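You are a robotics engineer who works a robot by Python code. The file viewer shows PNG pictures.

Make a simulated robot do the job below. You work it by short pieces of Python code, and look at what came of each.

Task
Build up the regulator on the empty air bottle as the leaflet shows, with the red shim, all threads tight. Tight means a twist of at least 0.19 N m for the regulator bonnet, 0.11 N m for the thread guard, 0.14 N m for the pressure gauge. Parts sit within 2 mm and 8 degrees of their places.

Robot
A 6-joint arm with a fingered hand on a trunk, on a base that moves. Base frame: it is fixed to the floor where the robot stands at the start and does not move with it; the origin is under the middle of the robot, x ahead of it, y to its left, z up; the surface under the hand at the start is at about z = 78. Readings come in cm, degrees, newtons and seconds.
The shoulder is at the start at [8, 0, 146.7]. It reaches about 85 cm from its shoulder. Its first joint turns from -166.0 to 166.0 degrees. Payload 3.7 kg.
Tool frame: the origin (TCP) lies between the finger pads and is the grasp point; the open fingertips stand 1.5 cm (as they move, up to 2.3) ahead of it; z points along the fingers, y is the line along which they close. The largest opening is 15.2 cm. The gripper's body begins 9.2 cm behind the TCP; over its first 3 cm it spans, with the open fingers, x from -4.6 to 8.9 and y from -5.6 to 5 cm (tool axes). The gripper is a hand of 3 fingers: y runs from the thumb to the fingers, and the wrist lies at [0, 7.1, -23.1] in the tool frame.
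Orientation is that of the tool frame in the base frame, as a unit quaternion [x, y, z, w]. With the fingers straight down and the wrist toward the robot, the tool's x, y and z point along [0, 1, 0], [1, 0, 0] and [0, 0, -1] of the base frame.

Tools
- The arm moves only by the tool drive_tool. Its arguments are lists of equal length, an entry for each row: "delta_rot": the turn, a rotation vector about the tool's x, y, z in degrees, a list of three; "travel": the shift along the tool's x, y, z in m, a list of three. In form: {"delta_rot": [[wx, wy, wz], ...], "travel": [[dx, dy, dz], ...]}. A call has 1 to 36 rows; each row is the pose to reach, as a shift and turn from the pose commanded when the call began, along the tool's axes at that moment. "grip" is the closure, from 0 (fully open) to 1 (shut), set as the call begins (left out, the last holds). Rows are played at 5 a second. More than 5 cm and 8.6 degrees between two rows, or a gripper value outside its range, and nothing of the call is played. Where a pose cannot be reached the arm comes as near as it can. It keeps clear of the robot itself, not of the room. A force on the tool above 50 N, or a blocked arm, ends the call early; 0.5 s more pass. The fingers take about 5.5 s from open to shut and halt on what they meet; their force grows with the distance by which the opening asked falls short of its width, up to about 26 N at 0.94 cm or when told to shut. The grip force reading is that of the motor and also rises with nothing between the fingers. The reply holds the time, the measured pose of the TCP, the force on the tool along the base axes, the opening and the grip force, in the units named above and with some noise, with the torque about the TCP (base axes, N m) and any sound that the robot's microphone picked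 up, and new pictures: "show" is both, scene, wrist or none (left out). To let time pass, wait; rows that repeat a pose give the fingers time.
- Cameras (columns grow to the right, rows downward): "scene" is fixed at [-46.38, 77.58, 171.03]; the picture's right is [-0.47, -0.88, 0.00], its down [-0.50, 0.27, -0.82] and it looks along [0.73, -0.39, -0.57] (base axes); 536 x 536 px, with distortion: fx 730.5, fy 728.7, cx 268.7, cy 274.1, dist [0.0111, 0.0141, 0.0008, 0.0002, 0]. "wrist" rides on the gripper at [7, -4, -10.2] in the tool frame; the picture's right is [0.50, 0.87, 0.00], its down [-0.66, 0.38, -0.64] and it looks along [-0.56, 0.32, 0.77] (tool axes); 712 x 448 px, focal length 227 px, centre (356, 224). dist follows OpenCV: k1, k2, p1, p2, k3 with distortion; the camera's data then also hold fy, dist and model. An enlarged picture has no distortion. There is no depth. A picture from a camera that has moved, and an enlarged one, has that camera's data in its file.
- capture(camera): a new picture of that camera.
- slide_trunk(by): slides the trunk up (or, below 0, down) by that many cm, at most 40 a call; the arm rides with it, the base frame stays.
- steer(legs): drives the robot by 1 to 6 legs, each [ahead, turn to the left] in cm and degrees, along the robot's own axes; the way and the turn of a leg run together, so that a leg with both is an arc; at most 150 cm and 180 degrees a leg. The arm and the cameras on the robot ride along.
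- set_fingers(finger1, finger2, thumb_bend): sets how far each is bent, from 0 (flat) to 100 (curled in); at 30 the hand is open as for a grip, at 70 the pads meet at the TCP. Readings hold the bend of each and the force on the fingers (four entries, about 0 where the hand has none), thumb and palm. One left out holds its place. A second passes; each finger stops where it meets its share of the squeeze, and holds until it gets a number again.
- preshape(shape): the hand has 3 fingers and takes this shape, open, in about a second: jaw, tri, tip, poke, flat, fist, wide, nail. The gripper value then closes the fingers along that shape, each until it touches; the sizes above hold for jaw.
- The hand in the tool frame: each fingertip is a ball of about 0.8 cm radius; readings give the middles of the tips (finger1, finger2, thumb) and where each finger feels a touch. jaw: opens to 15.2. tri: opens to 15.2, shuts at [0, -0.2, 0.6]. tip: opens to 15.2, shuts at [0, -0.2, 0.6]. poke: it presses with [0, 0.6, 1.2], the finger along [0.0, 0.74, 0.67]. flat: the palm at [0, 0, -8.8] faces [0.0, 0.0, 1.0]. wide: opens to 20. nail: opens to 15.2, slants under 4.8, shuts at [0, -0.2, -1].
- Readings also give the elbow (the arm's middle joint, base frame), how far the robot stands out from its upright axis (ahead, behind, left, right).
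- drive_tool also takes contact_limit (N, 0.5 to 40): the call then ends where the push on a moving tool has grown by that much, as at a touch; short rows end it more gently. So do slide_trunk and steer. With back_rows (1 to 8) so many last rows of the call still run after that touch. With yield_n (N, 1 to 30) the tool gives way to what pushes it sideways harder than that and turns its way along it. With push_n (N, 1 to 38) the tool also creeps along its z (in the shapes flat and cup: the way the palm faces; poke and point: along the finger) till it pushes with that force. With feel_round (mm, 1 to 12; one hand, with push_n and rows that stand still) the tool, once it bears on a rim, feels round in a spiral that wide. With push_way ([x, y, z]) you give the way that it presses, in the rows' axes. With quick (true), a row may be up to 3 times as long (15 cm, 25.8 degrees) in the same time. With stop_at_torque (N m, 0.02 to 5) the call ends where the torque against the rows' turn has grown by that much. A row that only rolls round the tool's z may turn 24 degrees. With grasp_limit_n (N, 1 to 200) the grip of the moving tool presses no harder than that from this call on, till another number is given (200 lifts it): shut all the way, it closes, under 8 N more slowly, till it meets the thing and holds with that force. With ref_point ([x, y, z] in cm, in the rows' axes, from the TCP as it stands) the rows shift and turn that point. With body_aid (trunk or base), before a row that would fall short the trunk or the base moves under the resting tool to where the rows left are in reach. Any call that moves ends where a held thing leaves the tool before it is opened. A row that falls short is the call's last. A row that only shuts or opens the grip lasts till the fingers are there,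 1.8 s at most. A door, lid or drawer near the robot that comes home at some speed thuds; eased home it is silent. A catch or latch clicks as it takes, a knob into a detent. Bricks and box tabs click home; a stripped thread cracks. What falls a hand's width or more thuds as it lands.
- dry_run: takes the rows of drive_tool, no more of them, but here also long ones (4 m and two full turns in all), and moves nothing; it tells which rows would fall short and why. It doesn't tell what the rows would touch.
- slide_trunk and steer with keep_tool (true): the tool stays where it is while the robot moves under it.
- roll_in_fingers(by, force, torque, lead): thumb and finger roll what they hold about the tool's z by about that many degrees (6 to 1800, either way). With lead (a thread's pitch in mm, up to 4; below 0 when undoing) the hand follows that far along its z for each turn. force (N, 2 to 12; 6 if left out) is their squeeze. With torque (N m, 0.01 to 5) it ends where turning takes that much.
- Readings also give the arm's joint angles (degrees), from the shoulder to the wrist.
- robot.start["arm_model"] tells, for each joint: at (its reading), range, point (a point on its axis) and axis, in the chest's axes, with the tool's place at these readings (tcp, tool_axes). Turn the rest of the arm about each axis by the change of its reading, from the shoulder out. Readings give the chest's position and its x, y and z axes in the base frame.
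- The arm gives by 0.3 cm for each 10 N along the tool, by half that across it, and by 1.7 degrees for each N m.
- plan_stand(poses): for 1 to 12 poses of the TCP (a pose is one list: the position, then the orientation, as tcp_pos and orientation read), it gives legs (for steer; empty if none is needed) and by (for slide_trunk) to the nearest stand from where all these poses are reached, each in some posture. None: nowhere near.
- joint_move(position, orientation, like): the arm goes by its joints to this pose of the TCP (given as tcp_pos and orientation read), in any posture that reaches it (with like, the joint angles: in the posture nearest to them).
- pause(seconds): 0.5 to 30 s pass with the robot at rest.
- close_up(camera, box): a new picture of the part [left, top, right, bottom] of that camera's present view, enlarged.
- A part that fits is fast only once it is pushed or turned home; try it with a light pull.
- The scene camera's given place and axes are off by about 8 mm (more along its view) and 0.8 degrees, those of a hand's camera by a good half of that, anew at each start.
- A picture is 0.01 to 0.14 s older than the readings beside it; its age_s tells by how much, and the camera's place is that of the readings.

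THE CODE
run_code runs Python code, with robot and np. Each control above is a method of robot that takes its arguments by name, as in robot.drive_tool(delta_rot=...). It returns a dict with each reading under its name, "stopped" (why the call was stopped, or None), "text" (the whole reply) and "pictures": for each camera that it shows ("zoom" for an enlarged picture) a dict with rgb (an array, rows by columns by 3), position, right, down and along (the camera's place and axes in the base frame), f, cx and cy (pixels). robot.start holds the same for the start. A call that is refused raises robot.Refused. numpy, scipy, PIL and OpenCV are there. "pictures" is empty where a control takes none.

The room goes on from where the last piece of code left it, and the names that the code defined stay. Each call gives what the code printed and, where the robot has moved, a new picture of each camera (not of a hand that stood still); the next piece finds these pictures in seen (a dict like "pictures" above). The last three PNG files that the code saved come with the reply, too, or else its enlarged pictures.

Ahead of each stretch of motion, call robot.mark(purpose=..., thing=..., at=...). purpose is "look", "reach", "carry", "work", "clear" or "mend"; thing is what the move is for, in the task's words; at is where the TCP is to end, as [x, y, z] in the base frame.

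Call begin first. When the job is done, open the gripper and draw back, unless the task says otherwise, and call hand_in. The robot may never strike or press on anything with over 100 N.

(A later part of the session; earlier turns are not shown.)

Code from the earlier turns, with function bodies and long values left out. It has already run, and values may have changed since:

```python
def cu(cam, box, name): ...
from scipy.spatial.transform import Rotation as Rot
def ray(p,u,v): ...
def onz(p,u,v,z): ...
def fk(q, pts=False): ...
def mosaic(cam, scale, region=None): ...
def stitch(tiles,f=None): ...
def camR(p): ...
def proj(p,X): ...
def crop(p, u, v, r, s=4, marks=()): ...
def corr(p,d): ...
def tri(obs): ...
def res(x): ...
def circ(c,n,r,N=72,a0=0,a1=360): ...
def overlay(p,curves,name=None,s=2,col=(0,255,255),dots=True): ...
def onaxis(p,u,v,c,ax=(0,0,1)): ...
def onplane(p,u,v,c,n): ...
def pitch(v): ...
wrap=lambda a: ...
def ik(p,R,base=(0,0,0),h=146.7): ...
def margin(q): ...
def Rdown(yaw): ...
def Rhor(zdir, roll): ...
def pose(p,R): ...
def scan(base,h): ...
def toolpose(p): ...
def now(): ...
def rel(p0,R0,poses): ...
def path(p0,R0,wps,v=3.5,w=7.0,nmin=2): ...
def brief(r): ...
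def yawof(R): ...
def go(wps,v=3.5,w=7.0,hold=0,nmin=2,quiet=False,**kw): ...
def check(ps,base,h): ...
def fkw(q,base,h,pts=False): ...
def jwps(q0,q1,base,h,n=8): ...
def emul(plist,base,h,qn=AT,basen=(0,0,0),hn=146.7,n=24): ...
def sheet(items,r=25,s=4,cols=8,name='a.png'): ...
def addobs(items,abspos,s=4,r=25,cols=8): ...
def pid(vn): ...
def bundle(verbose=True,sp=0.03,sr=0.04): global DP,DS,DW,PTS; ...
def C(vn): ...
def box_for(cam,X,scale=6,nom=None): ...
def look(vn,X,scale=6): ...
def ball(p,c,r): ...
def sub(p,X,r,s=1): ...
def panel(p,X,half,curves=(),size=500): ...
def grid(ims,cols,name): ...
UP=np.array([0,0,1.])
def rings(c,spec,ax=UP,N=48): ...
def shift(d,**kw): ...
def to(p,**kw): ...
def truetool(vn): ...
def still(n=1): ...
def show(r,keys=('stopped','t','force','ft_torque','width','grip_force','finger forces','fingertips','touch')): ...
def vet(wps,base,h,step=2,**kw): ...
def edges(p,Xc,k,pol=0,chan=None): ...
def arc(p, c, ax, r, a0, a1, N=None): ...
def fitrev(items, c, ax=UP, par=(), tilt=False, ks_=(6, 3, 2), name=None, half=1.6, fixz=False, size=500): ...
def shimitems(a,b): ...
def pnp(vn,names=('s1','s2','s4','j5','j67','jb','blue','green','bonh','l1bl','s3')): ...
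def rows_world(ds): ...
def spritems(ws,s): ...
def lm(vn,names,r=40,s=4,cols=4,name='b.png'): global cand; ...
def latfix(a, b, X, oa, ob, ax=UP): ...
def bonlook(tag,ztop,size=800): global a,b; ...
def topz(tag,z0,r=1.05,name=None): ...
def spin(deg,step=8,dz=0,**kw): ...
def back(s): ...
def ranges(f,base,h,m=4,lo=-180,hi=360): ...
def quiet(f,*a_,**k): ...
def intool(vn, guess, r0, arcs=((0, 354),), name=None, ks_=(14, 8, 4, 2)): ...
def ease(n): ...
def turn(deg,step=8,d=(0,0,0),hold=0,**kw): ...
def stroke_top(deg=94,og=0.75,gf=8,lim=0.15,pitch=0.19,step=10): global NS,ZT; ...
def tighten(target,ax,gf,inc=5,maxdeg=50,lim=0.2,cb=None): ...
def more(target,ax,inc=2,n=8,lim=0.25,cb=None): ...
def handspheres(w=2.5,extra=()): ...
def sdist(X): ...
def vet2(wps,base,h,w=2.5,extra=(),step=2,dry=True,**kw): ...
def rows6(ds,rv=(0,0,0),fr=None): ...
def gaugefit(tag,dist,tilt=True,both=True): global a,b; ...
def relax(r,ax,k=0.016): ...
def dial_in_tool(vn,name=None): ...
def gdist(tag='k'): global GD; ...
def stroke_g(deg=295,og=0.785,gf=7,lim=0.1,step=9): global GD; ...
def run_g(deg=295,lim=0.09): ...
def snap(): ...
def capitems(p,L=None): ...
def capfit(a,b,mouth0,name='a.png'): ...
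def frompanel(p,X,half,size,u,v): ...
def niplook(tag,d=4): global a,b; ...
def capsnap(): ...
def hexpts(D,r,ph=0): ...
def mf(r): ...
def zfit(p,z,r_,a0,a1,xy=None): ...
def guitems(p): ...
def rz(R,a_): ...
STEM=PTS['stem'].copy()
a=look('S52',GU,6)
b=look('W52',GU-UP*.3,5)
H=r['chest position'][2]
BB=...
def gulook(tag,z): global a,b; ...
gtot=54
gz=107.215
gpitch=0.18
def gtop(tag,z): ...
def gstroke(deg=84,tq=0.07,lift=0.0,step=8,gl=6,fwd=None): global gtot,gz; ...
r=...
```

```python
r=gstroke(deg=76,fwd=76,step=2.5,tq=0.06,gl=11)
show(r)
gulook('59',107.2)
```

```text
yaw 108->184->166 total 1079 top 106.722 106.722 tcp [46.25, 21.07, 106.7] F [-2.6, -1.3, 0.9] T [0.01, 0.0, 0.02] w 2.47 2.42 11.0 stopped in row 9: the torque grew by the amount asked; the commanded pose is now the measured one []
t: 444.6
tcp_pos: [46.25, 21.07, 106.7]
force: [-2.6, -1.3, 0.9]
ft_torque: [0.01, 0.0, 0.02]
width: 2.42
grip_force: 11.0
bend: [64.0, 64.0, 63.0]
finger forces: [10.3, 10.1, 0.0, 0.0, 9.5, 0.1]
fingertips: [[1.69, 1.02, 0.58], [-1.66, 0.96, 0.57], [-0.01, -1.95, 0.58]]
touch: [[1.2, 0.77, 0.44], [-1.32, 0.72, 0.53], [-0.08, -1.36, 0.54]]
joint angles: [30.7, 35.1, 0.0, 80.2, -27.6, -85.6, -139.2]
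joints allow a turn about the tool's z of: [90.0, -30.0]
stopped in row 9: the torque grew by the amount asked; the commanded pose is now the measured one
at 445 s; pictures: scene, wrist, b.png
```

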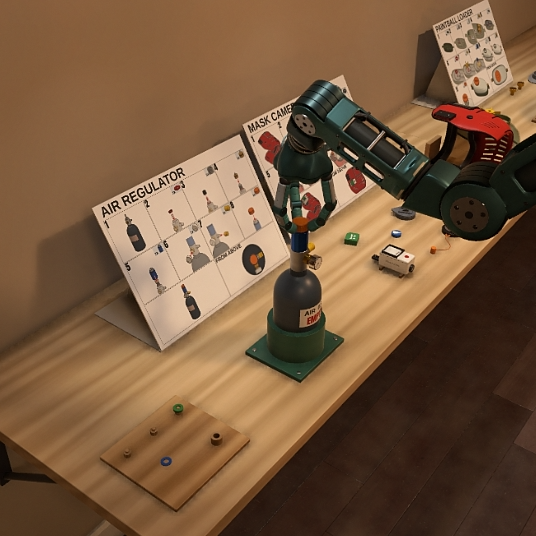

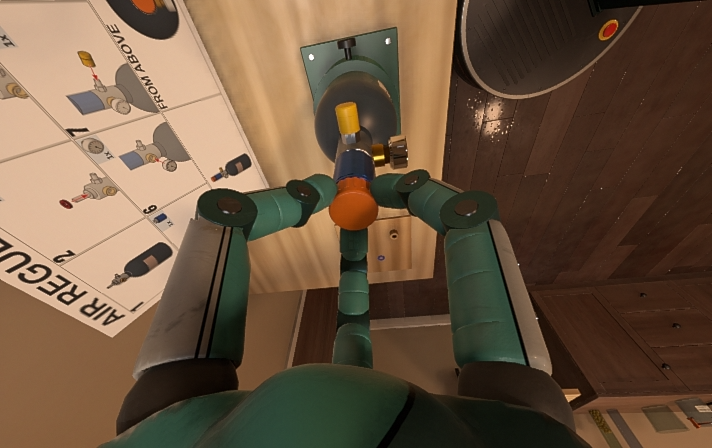

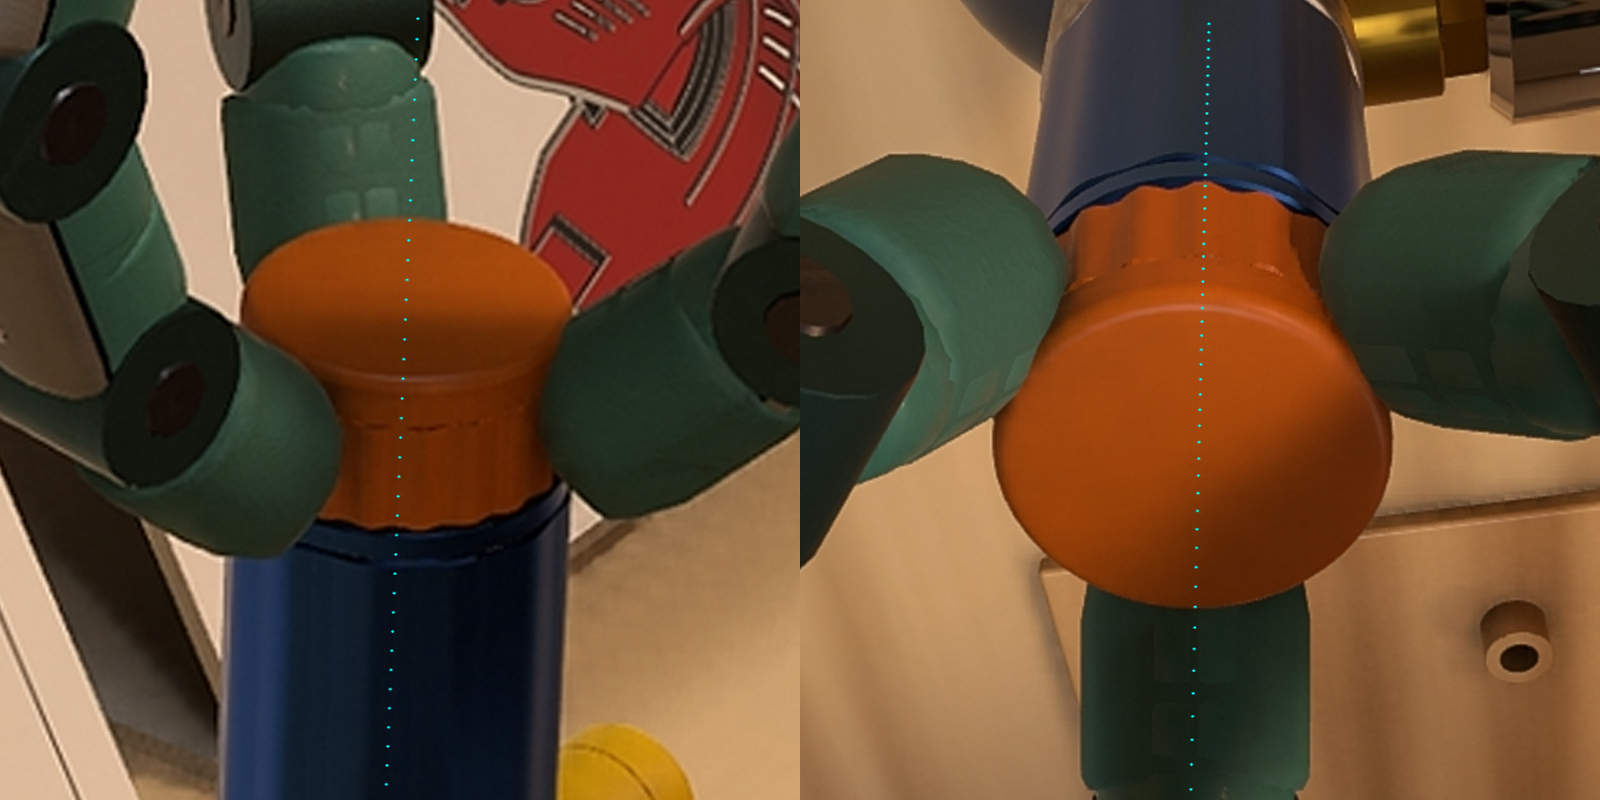

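```python
r=more(0.165,-UP,inc=2,n=10,lim=0.18)
print(yawof(now()[1]))
rr=robot.capture(camera='wrist'); print([ (k,rr[k]) for k in ('ft_torque','force') if k in rr])
```

```text
0 torque 0.09 [0.0, 0.0, 0.09] [-1.1, 0.1, 0.3] [10.1, 10.4, 0.1, 0.1, 9.5, 0.1] None []
1 torque 0.09 [-0.01, 0.01, 0.09] [-1.0, -0.1, 0.5] [10.2, 10.1, 0.0, 0.0, 9.9, 0.0] None []
2 torque 0.13 [0.04, 0.03, 0.13] [-1.2, -0.5, -0.3] [10.6, 10.0, 0.1, 0.0, 10.2, 0.1] None []
3 torque 0.11 [0.04, 0.07, 0.11] [-0.5, -0.8, -0.8] [10.5, 10.0, 0.0, 0.0, 10.2, 0.0] None []
4 torque 0.11 [0.07, 0.03, 0.11] [-0.9, -0.3, 0.9] [10.9, 9.9, 0.1, 0.0, 10.3, 0.0] None []
5 torque 0.15 [0.01, 0.05, 0.15] [-0.8, -0.8, -0.5] [11.0, 9.7, 0.0, 0.0, 9.9, 0.1] None []
6 torque 0.17 [0.1, -0.04, 0.17] [2.8, 0.0, -0.4] [9.6, 10.2, 0.0, 0.0, 10.8, 0.0] None []
151.81148587447868
[]
at 449 s; pictures: scene, wrist
```

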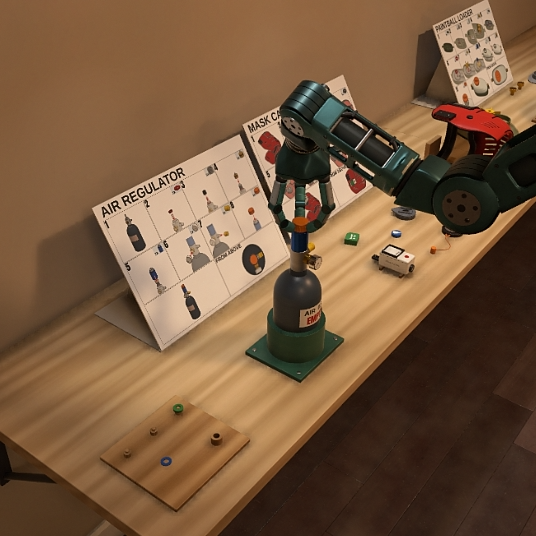

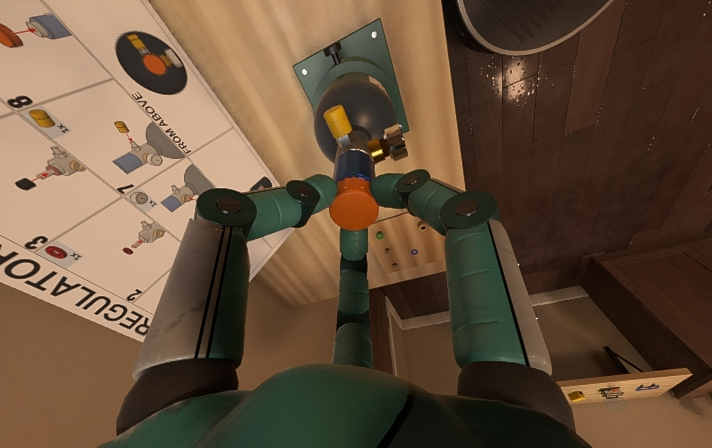

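```python
T=[]
for i in range(3):
    r=robot.pause(seconds=0.5); T.append(r['ft_torque'])
print(T,np.mean(T,0)); show(r)
```

```text
[[0.06, 0.01, 0.16], [0.01, 0.02, 0.14], [0.06, 0.05, 0.08]] [0.043 0.027 0.127]
t: 450.9
tcp_pos: [46.26, 21.05, 106.69]
force: [0.2, 0.2, 0.4]
mean force: [-0.07, 0.17, -0.13]
ft_torque: [0.06, 0.05, 0.08]
width: 2.51
grip_force: 11.5
bend: [64.0, 64.0, 63.0]
finger forces: [10.6, 9.8, 0.0, 0.0, 10.1, 0.1]
fingertips: [[1.69, 1.02, 0.58], [-1.66, 0.96, 0.57], [0.01, -1.85, 0.48]]
touch: [[1.14, 0.64, 0.5], [-1.22, 0.81, 0.61], [0.01, -1.43, 0.38]]
joint angles: [29.6, 37.5, 0.0, 75.7, -34.1, -90.9, -126.5]
at 451 s; pictures: scene, wrist
```

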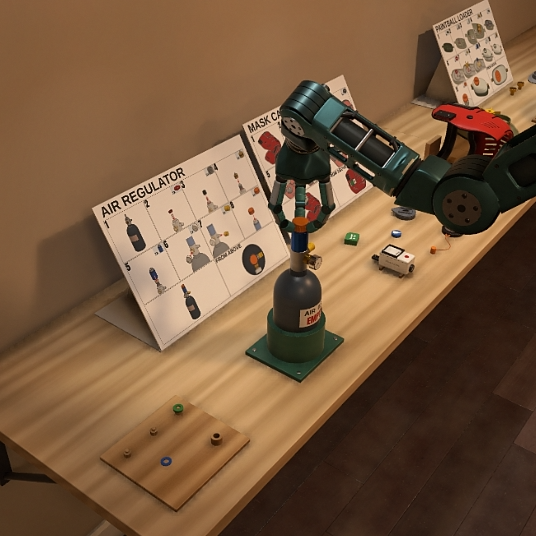

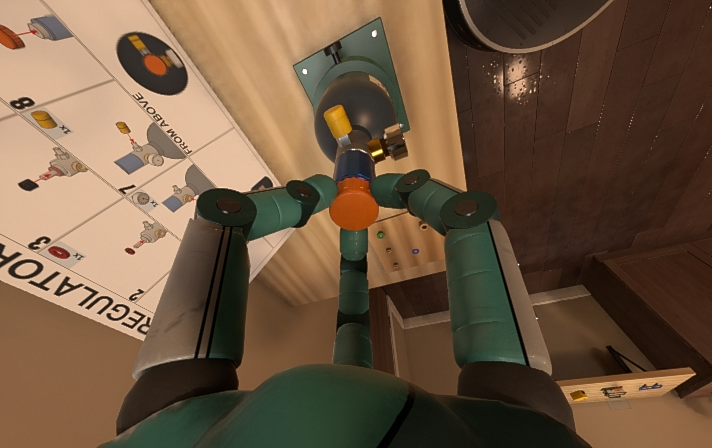

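```python
gulook('60',107.2); a0,b0=a,b
r=more(0.195,-UP,inc=2,n=3,lim=0.18)
gulook('61',107.2)
X=np.array([STEM[0],STEM[1],105.5])
grid([panel(a0,X,2,[],size=600),panel(a,X,2,[],size=600),panel(b0,X,2,[],size=600),panel(b,X,2,[],size=600)],2,'a.png')
```

```text
0 torque 0.12 [0.04, 0.04, 0.12] [0.0, -1.2, -0.7] [11.0, 9.4, 0.0, 0.1, 10.2, 0.1] None []
1 torque 0.21 [0.03, 0.01, 0.21] [-0.1, 0.2, 0.0] [11.0, 9.7, 0.1, 0.0, 9.9, 0.0] None []
at 452 s; pictures: scene, wrist, b.png, a.png
```

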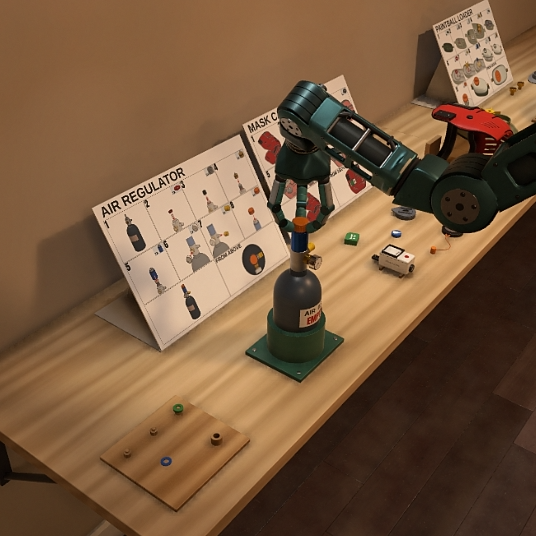

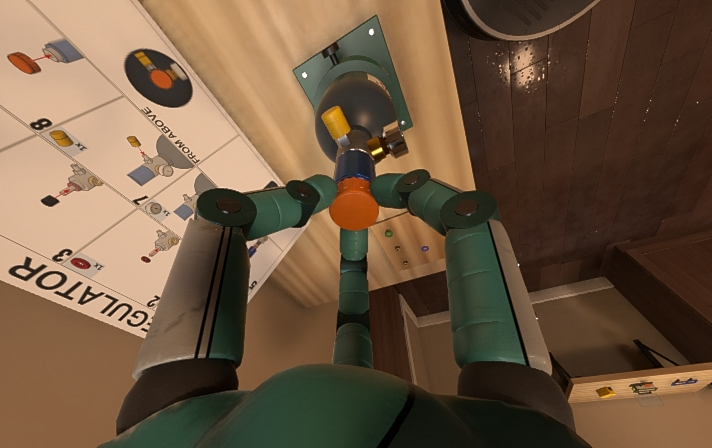

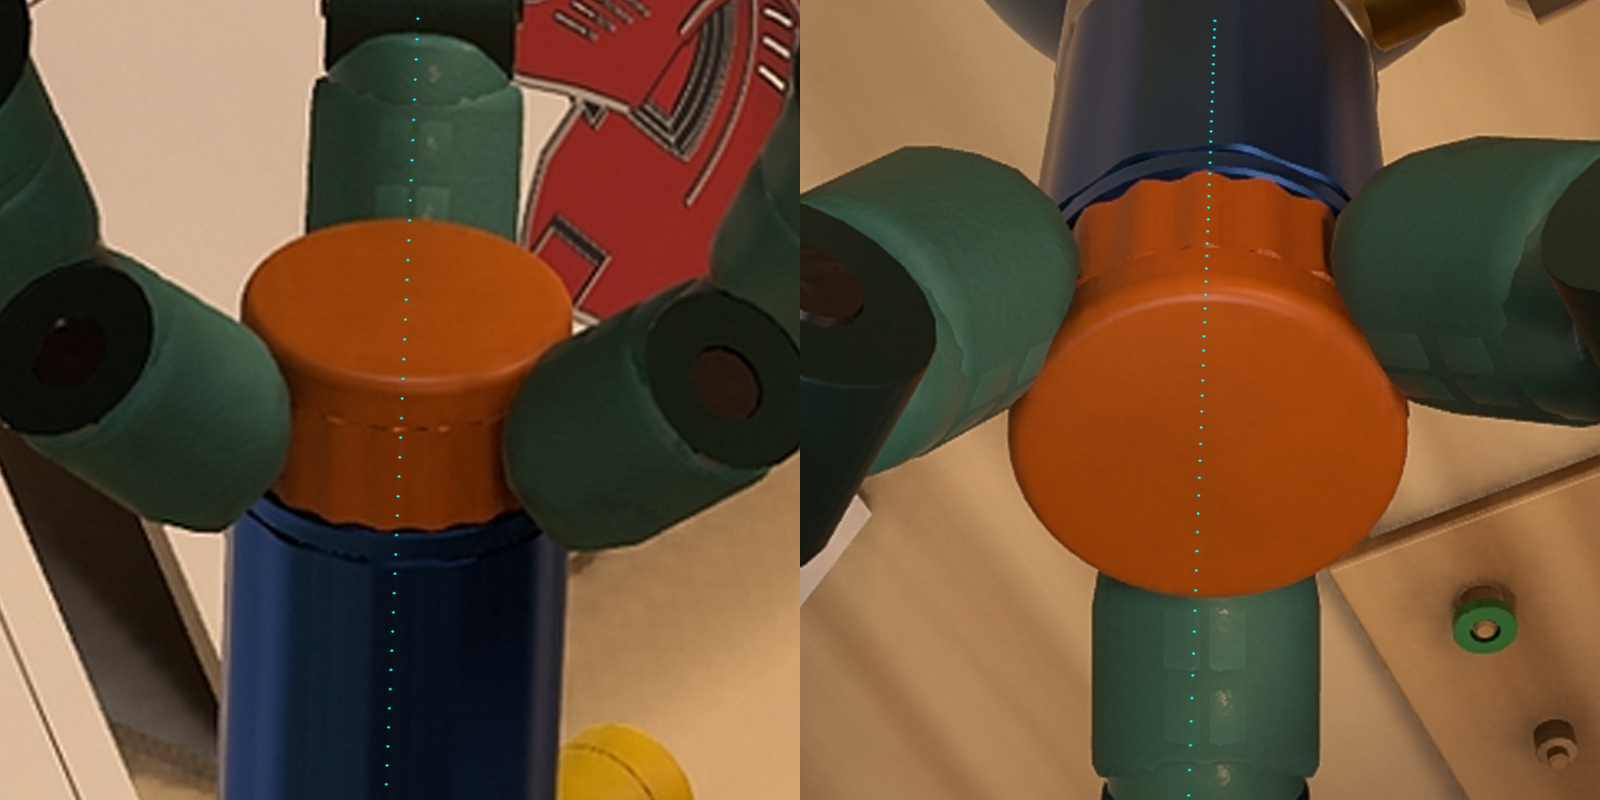

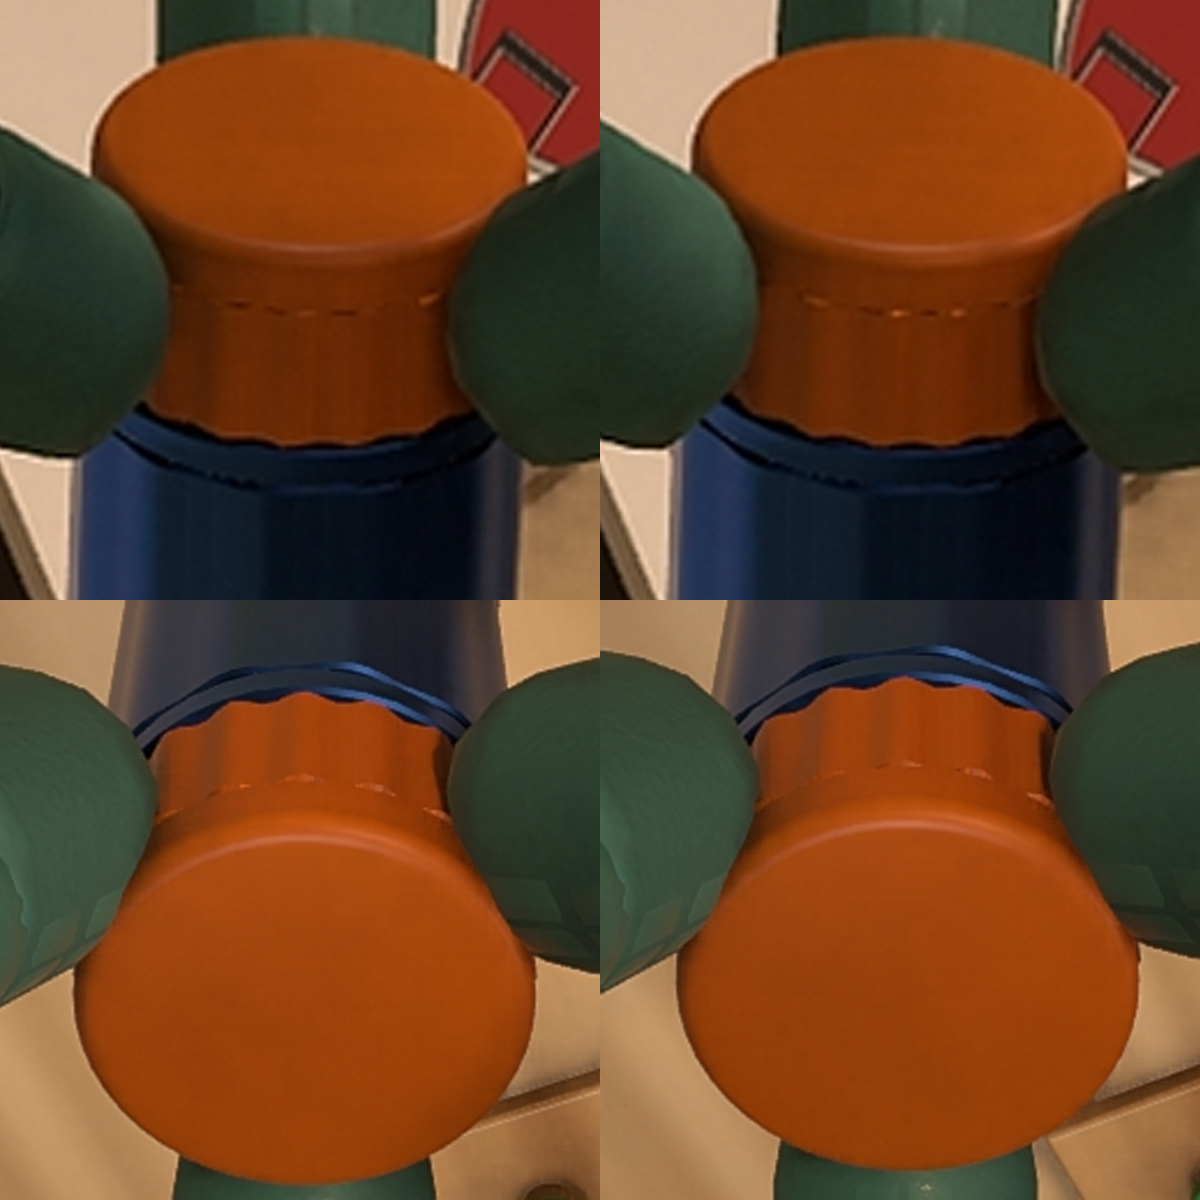

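```python
th=[2,4,6,8,10,12,14,14,14,14,16,18]; tq=[.09,.09,.13,.11,.11,.15,.17,.16,.14,.08,.12,.21]
pf=np.polyfit(th,tq,1); print(pf,np.polyval(pf,18))
p,R=now(); y=yawof(R); print(p,y)
for wps in ([((46.25,21.2,110.5),Rdown(y+4)),((44,19,115),Rdown(y+14)),((39,14,118),Rdown(y+20))],
            [((46.25,21.2,110.5),Rdown(y)),((44,19,114),Rdown(y)),((37,13,116),Rdown(y))]):
    print(vet(wps,BB,H))
```

```text
[0.005 0.077] 0.16398550724637678
[ 46.251  21.178 106.704] 147.9066672698082
[ 46.3  21.2 107.9] (array([  29.,   39.,    0.,   76.,  -35.,  -94., -125.]), np.float64(21.4))
[ 45.3  20.3 113.2] (array([  30.,   39.,    0.,   88.,  -32., -100., -138.]), np.float64(15.5))
[ 41.5  16.5 117.1] (array([  33.,   35.,    0.,  107.,  -28., -109., -153.]), np.float64(6.2))
[ 39.  14. 118.] (array([  34.,   32.,    0.,  117.,  -27., -114., -159.]), np.float64(1.5))
[ 39.  14. 118.] (array([  34.,   32.,    0.,  117.,  -27., -114., -159.]), np.float64(1.5))
7 every row is in reach
fingertips at the last pose, as now bent (base frame): [[37.7, 12.6, 117.4], [38.4, 15.9, 117.4], [40.9, 13.6, 117.5]]
None
[ 46.3  21.2 107.8] (array([  29.,   39.,    0.,   76.,  -36.,  -94., -124.]), np.float64(21.1))
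[ 45.6  20.5 112.4] (array([  29.,   40.,    0.,   83.,  -37., -101., -130.]), np.float64(13.6))
[ 41.8  17.  115.1] (array([  31.,   36.,    0.,  100.,  -38., -110., -138.]), np.float64(4.5))
[ 37.9  13.7 116. ] (array([  32.,   30.,    0.,  114.,  -40., -117., -144.]), np.float64(-1.6))
[ 37.  13. 116.] (array([  32.,   29.,    0.,  117.,  -40., -118., -145.]), np.float64(-2.6))
8 would fall short: row 7, 8 (row 7: joint 5 at its end (1 is at the shoulder); short by 1.3 cm and 0.0 degrees; no clear posture reaches the last pose from here; it does with the base -10.0 cm ahead and 0.0 to the left; it does with the tool turned by [-8.0, -13.0, 0.0] degrees about the base axes; with body_aid the robot looks for a place from which the rows are in reach)
fingertips at the last pose, as now bent (base frame): [[35.3, 12.1, 115.4], [37.1, 15.0, 115.4], [38.6, 12.0, 115.5]]
None
at 452 s; pictures: scene, wrist
```

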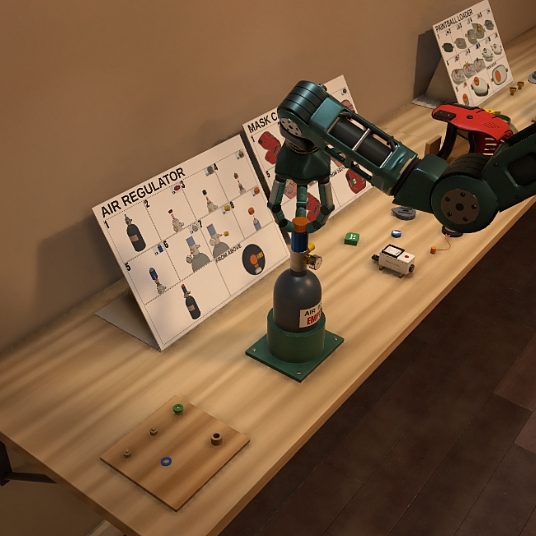

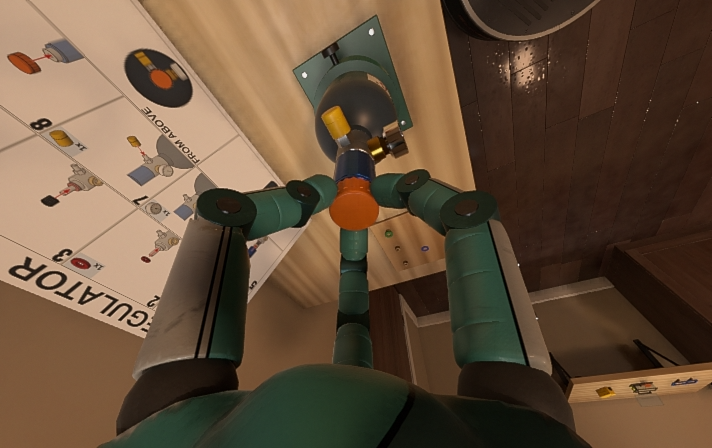

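```python
L=lambda s: Rot.from_rotvec(np.array([8,-13,0])*s,degrees=True).as_matrix()
wps=[((46.25,21.2,110.5),Rdown(y+2)),((44,19,115.5),L(.4)@Rdown(y+8)),((38,13,121),L(1)@Rdown(y+12))]
p0,R0=now(); ps=path(p0,R0,wps,2.5,7.0,2); d=robot.dry_run(**rel(p0,R0,ps))['text']; print(d); check(ps[-1:],BB,H)
if d.startswith('every row'):
    robot.mark(purpose='clear',thing='thread guard',at=[38,13,121])
    r=robot.drive_tool(**still(1),grip=0.72); brief(r)
    r=go(wps,v=2.5,grip=0.35)
    X=np.array([STEM[0],STEM[1],101.5]); a=look('S62',X,6); b=look('W62',X,4)
    grid([panel(a,X,7,[],size=800),panel(b,X,7,[],size=800)],2,'b.png')
```

```text
every row is in reach
fingertips at the last pose, as now bent (base frame): [[36.7, 11.9, 119.9], [37.8, 15.0, 120.6], [39.9, 12.4, 120.8]]
[ 38.  13. 121.] (array([  35.,   27.,    0.,  133.,  -30., -112., -151.]), np.float64(2.8))
{'stopped': None, 't': 454.2, 'tcp_pos': [46.17, 21.05, 106.66], 'force': [0.1, 0.5, 0.6], 'ft_torque': [0.03, 0.0, 0.01], 'width': 4.31, 'grip_force': 0.1, 'joint angles': [29.2, 37.9, 0.0, 74.7, -35.9, -92.6, -122.6]}
t: 456.7
tcp_pos: [38.0, 13.0, 120.99]
orientation: [-0.568, 0.812, -0.007, 0.13]
force: [0.4, 0.0, 0.3]
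ft_torque: [-0.05, -0.01, -0.03]
width: 9.79
grip_force: 0.1
shape: tip
bend: [44.0, 44.0, 45.0]
finger forces: [0.0, 0.0, 0.0, 0.0, 0.0, 0.0]
fingertips: [[4.95, 2.88, 0.64], [-5.0, 2.88, 0.59], [0.0, -5.74, 0.58]]
joint angles: [34.6, 27.0, 0.0, 132.3, -30.1, -112.3, -151.5]
elbow: [15.57, 6.63, 118.65]
joints allow a turn about the tool's z of: [10.0, -30.0]
trunk travel left (down, up): [-83.7, 0.3]
robot x, y, heading: [-5.02, -9.43, 62.5]
stands out: [46.0, 26.8, 30.4, 35.5]
chest position: [-4.75, -9.2, 147.61]
chest axes: [[0.4634, 0.8862, 0.0], [-0.8862, 0.4634, 0.0001], [0.0001, 0.0, 1.0]]
now [ 38.047  13.222 121.042] err [0.047 0.222 0.042] rot err [-0.023  0.303  0.002]
at 457 s; pictures: scene, wrist, b.png
```

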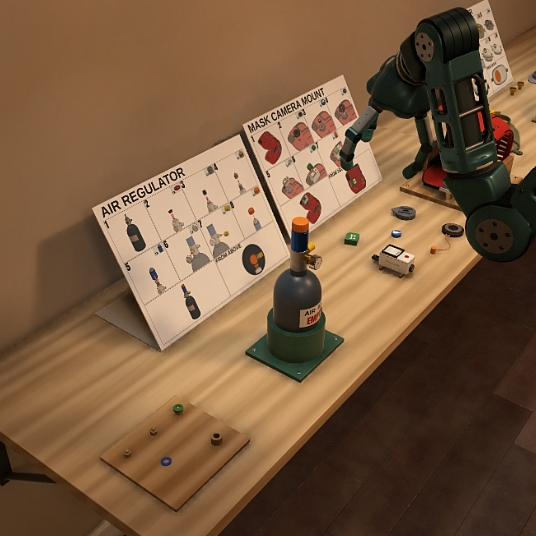

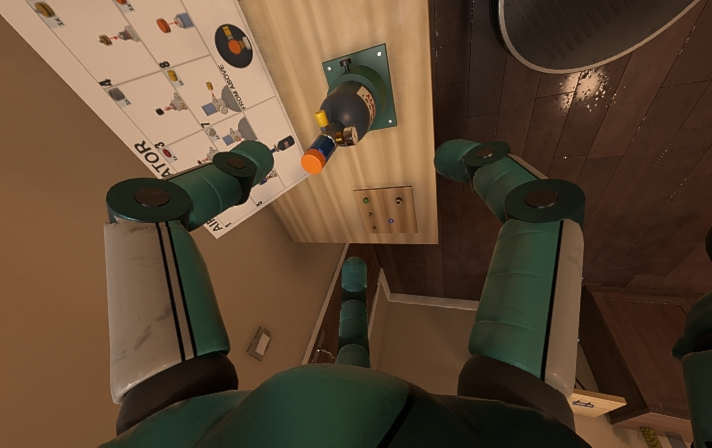

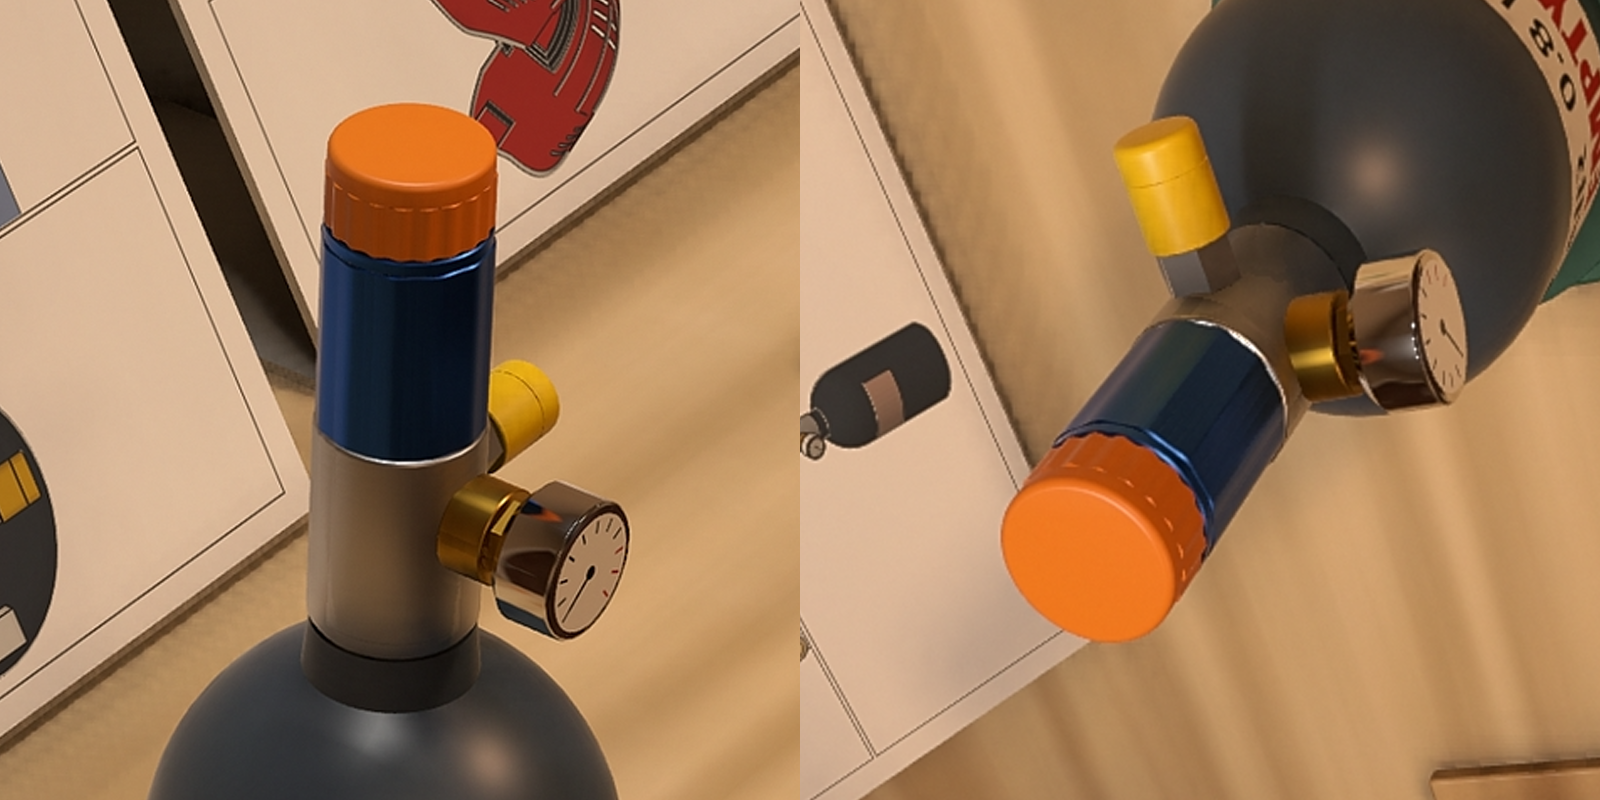

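```python
from PIL import Image
s0=robot.start['pictures']['scene']['rgb']; s1=robot.capture(camera='scene')['pictures']['scene']['rgb']
Image.fromarray(np.hstack([s0,s1]).astype(np.uint8)).resize((1876,938),Image.LANCZOS).save('a.png')
z=robot.close_up(camera='scene',box=[90,125,330,365])['pictures']['zoom']['rgb']
Image.fromarray(z.astype(np.uint8)).resize((1072,1072),Image.LANCZOS).save('c.png')
```

```text
at 457 s; pictures: a.png, c.png
```

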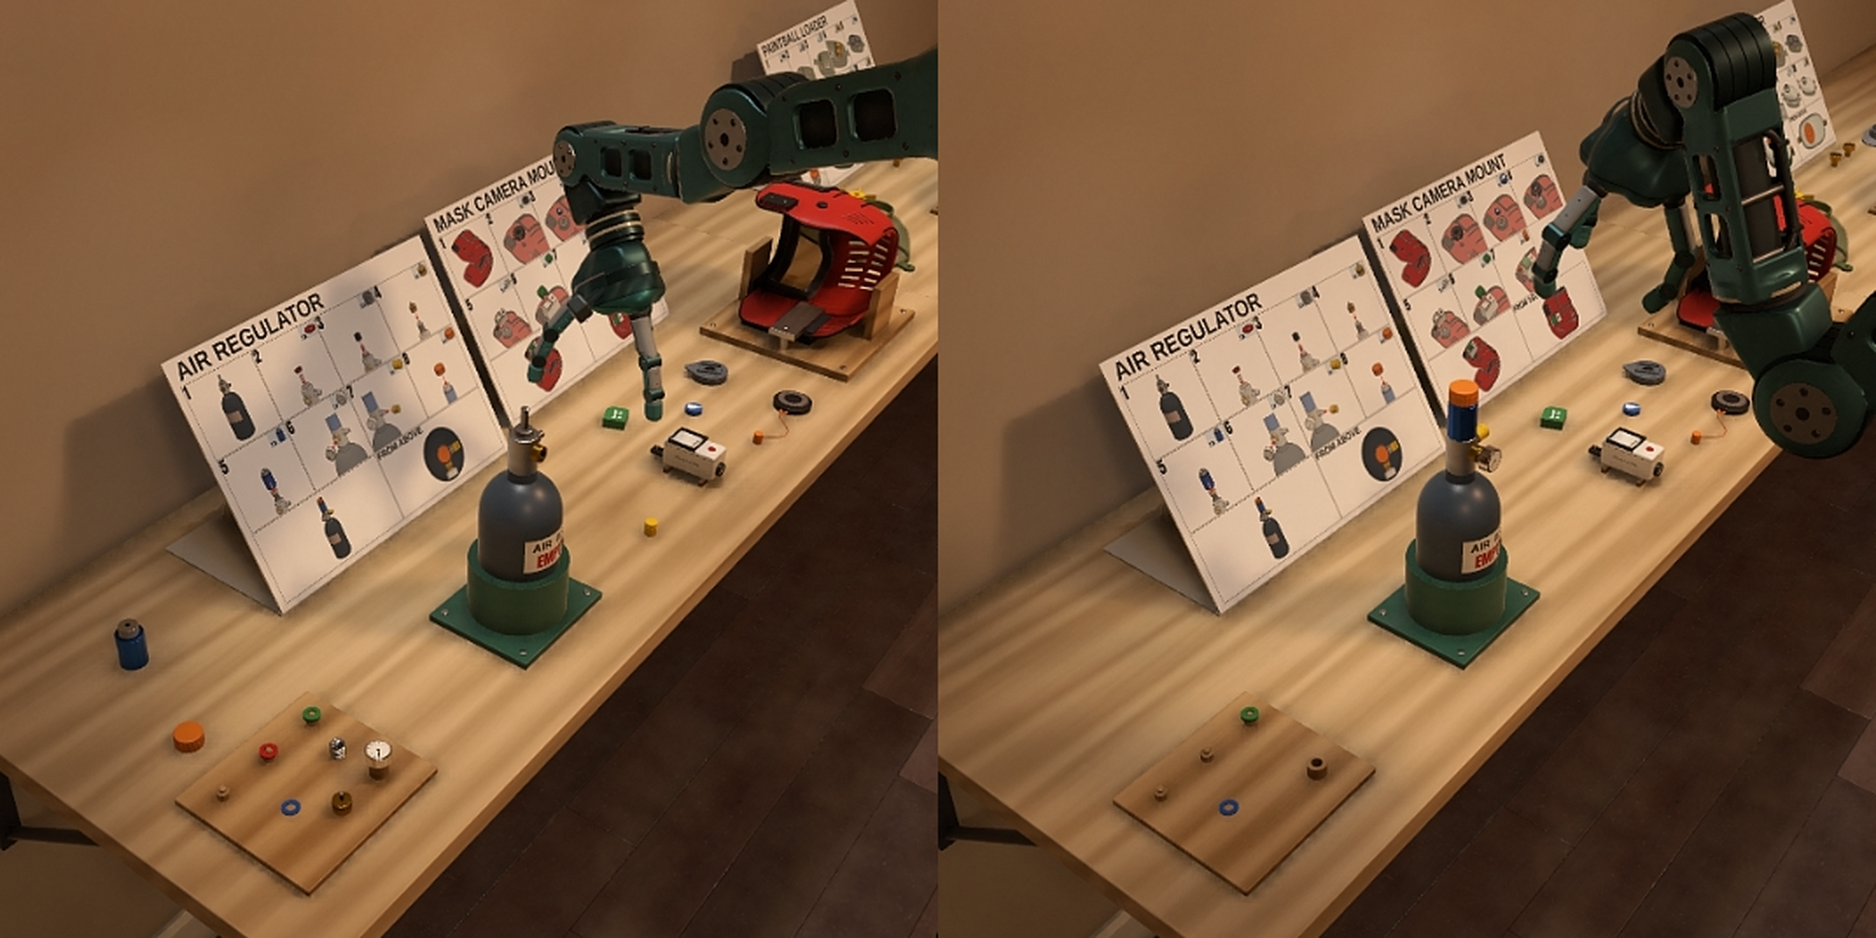

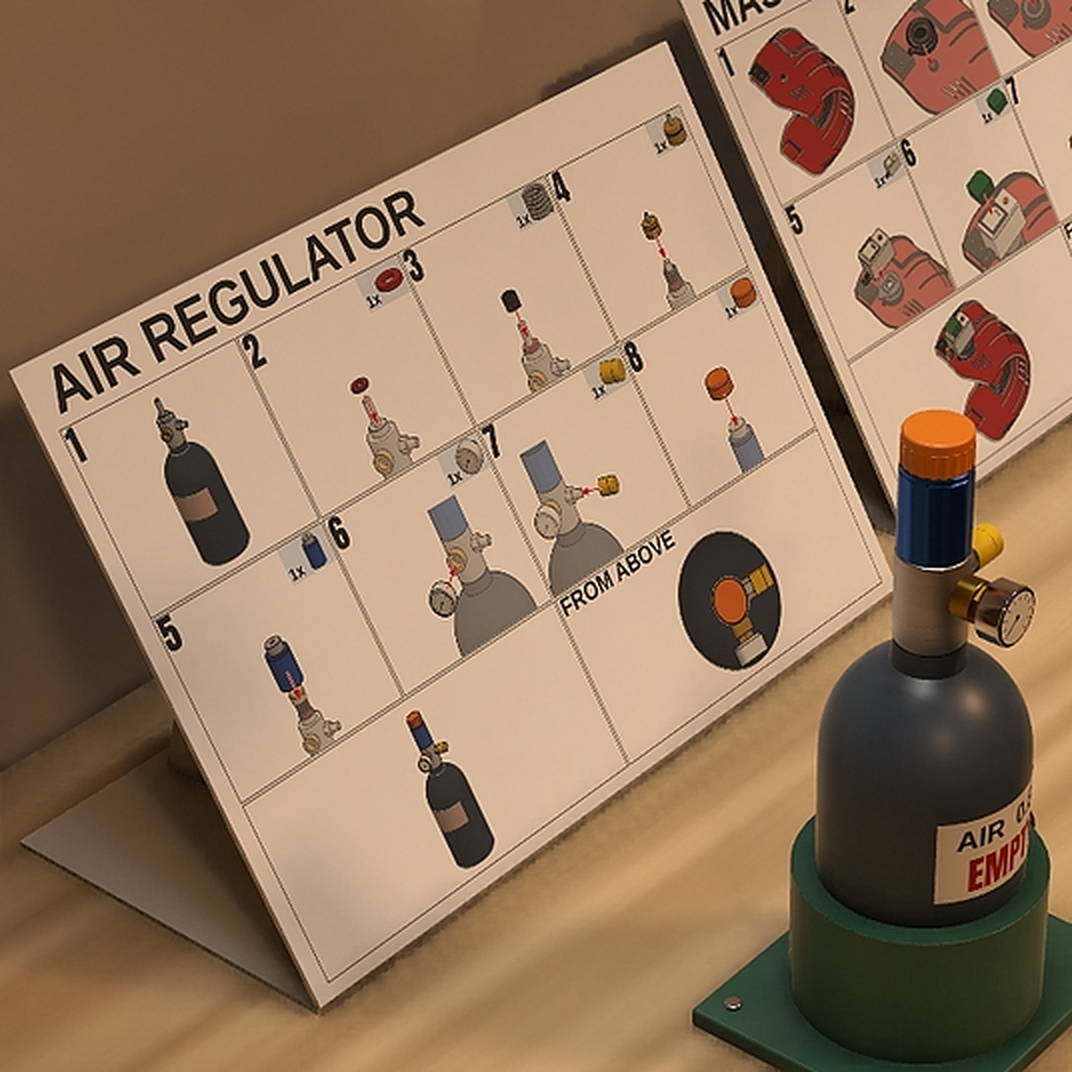

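Request:
hand_in()

```text
Handed in.
```

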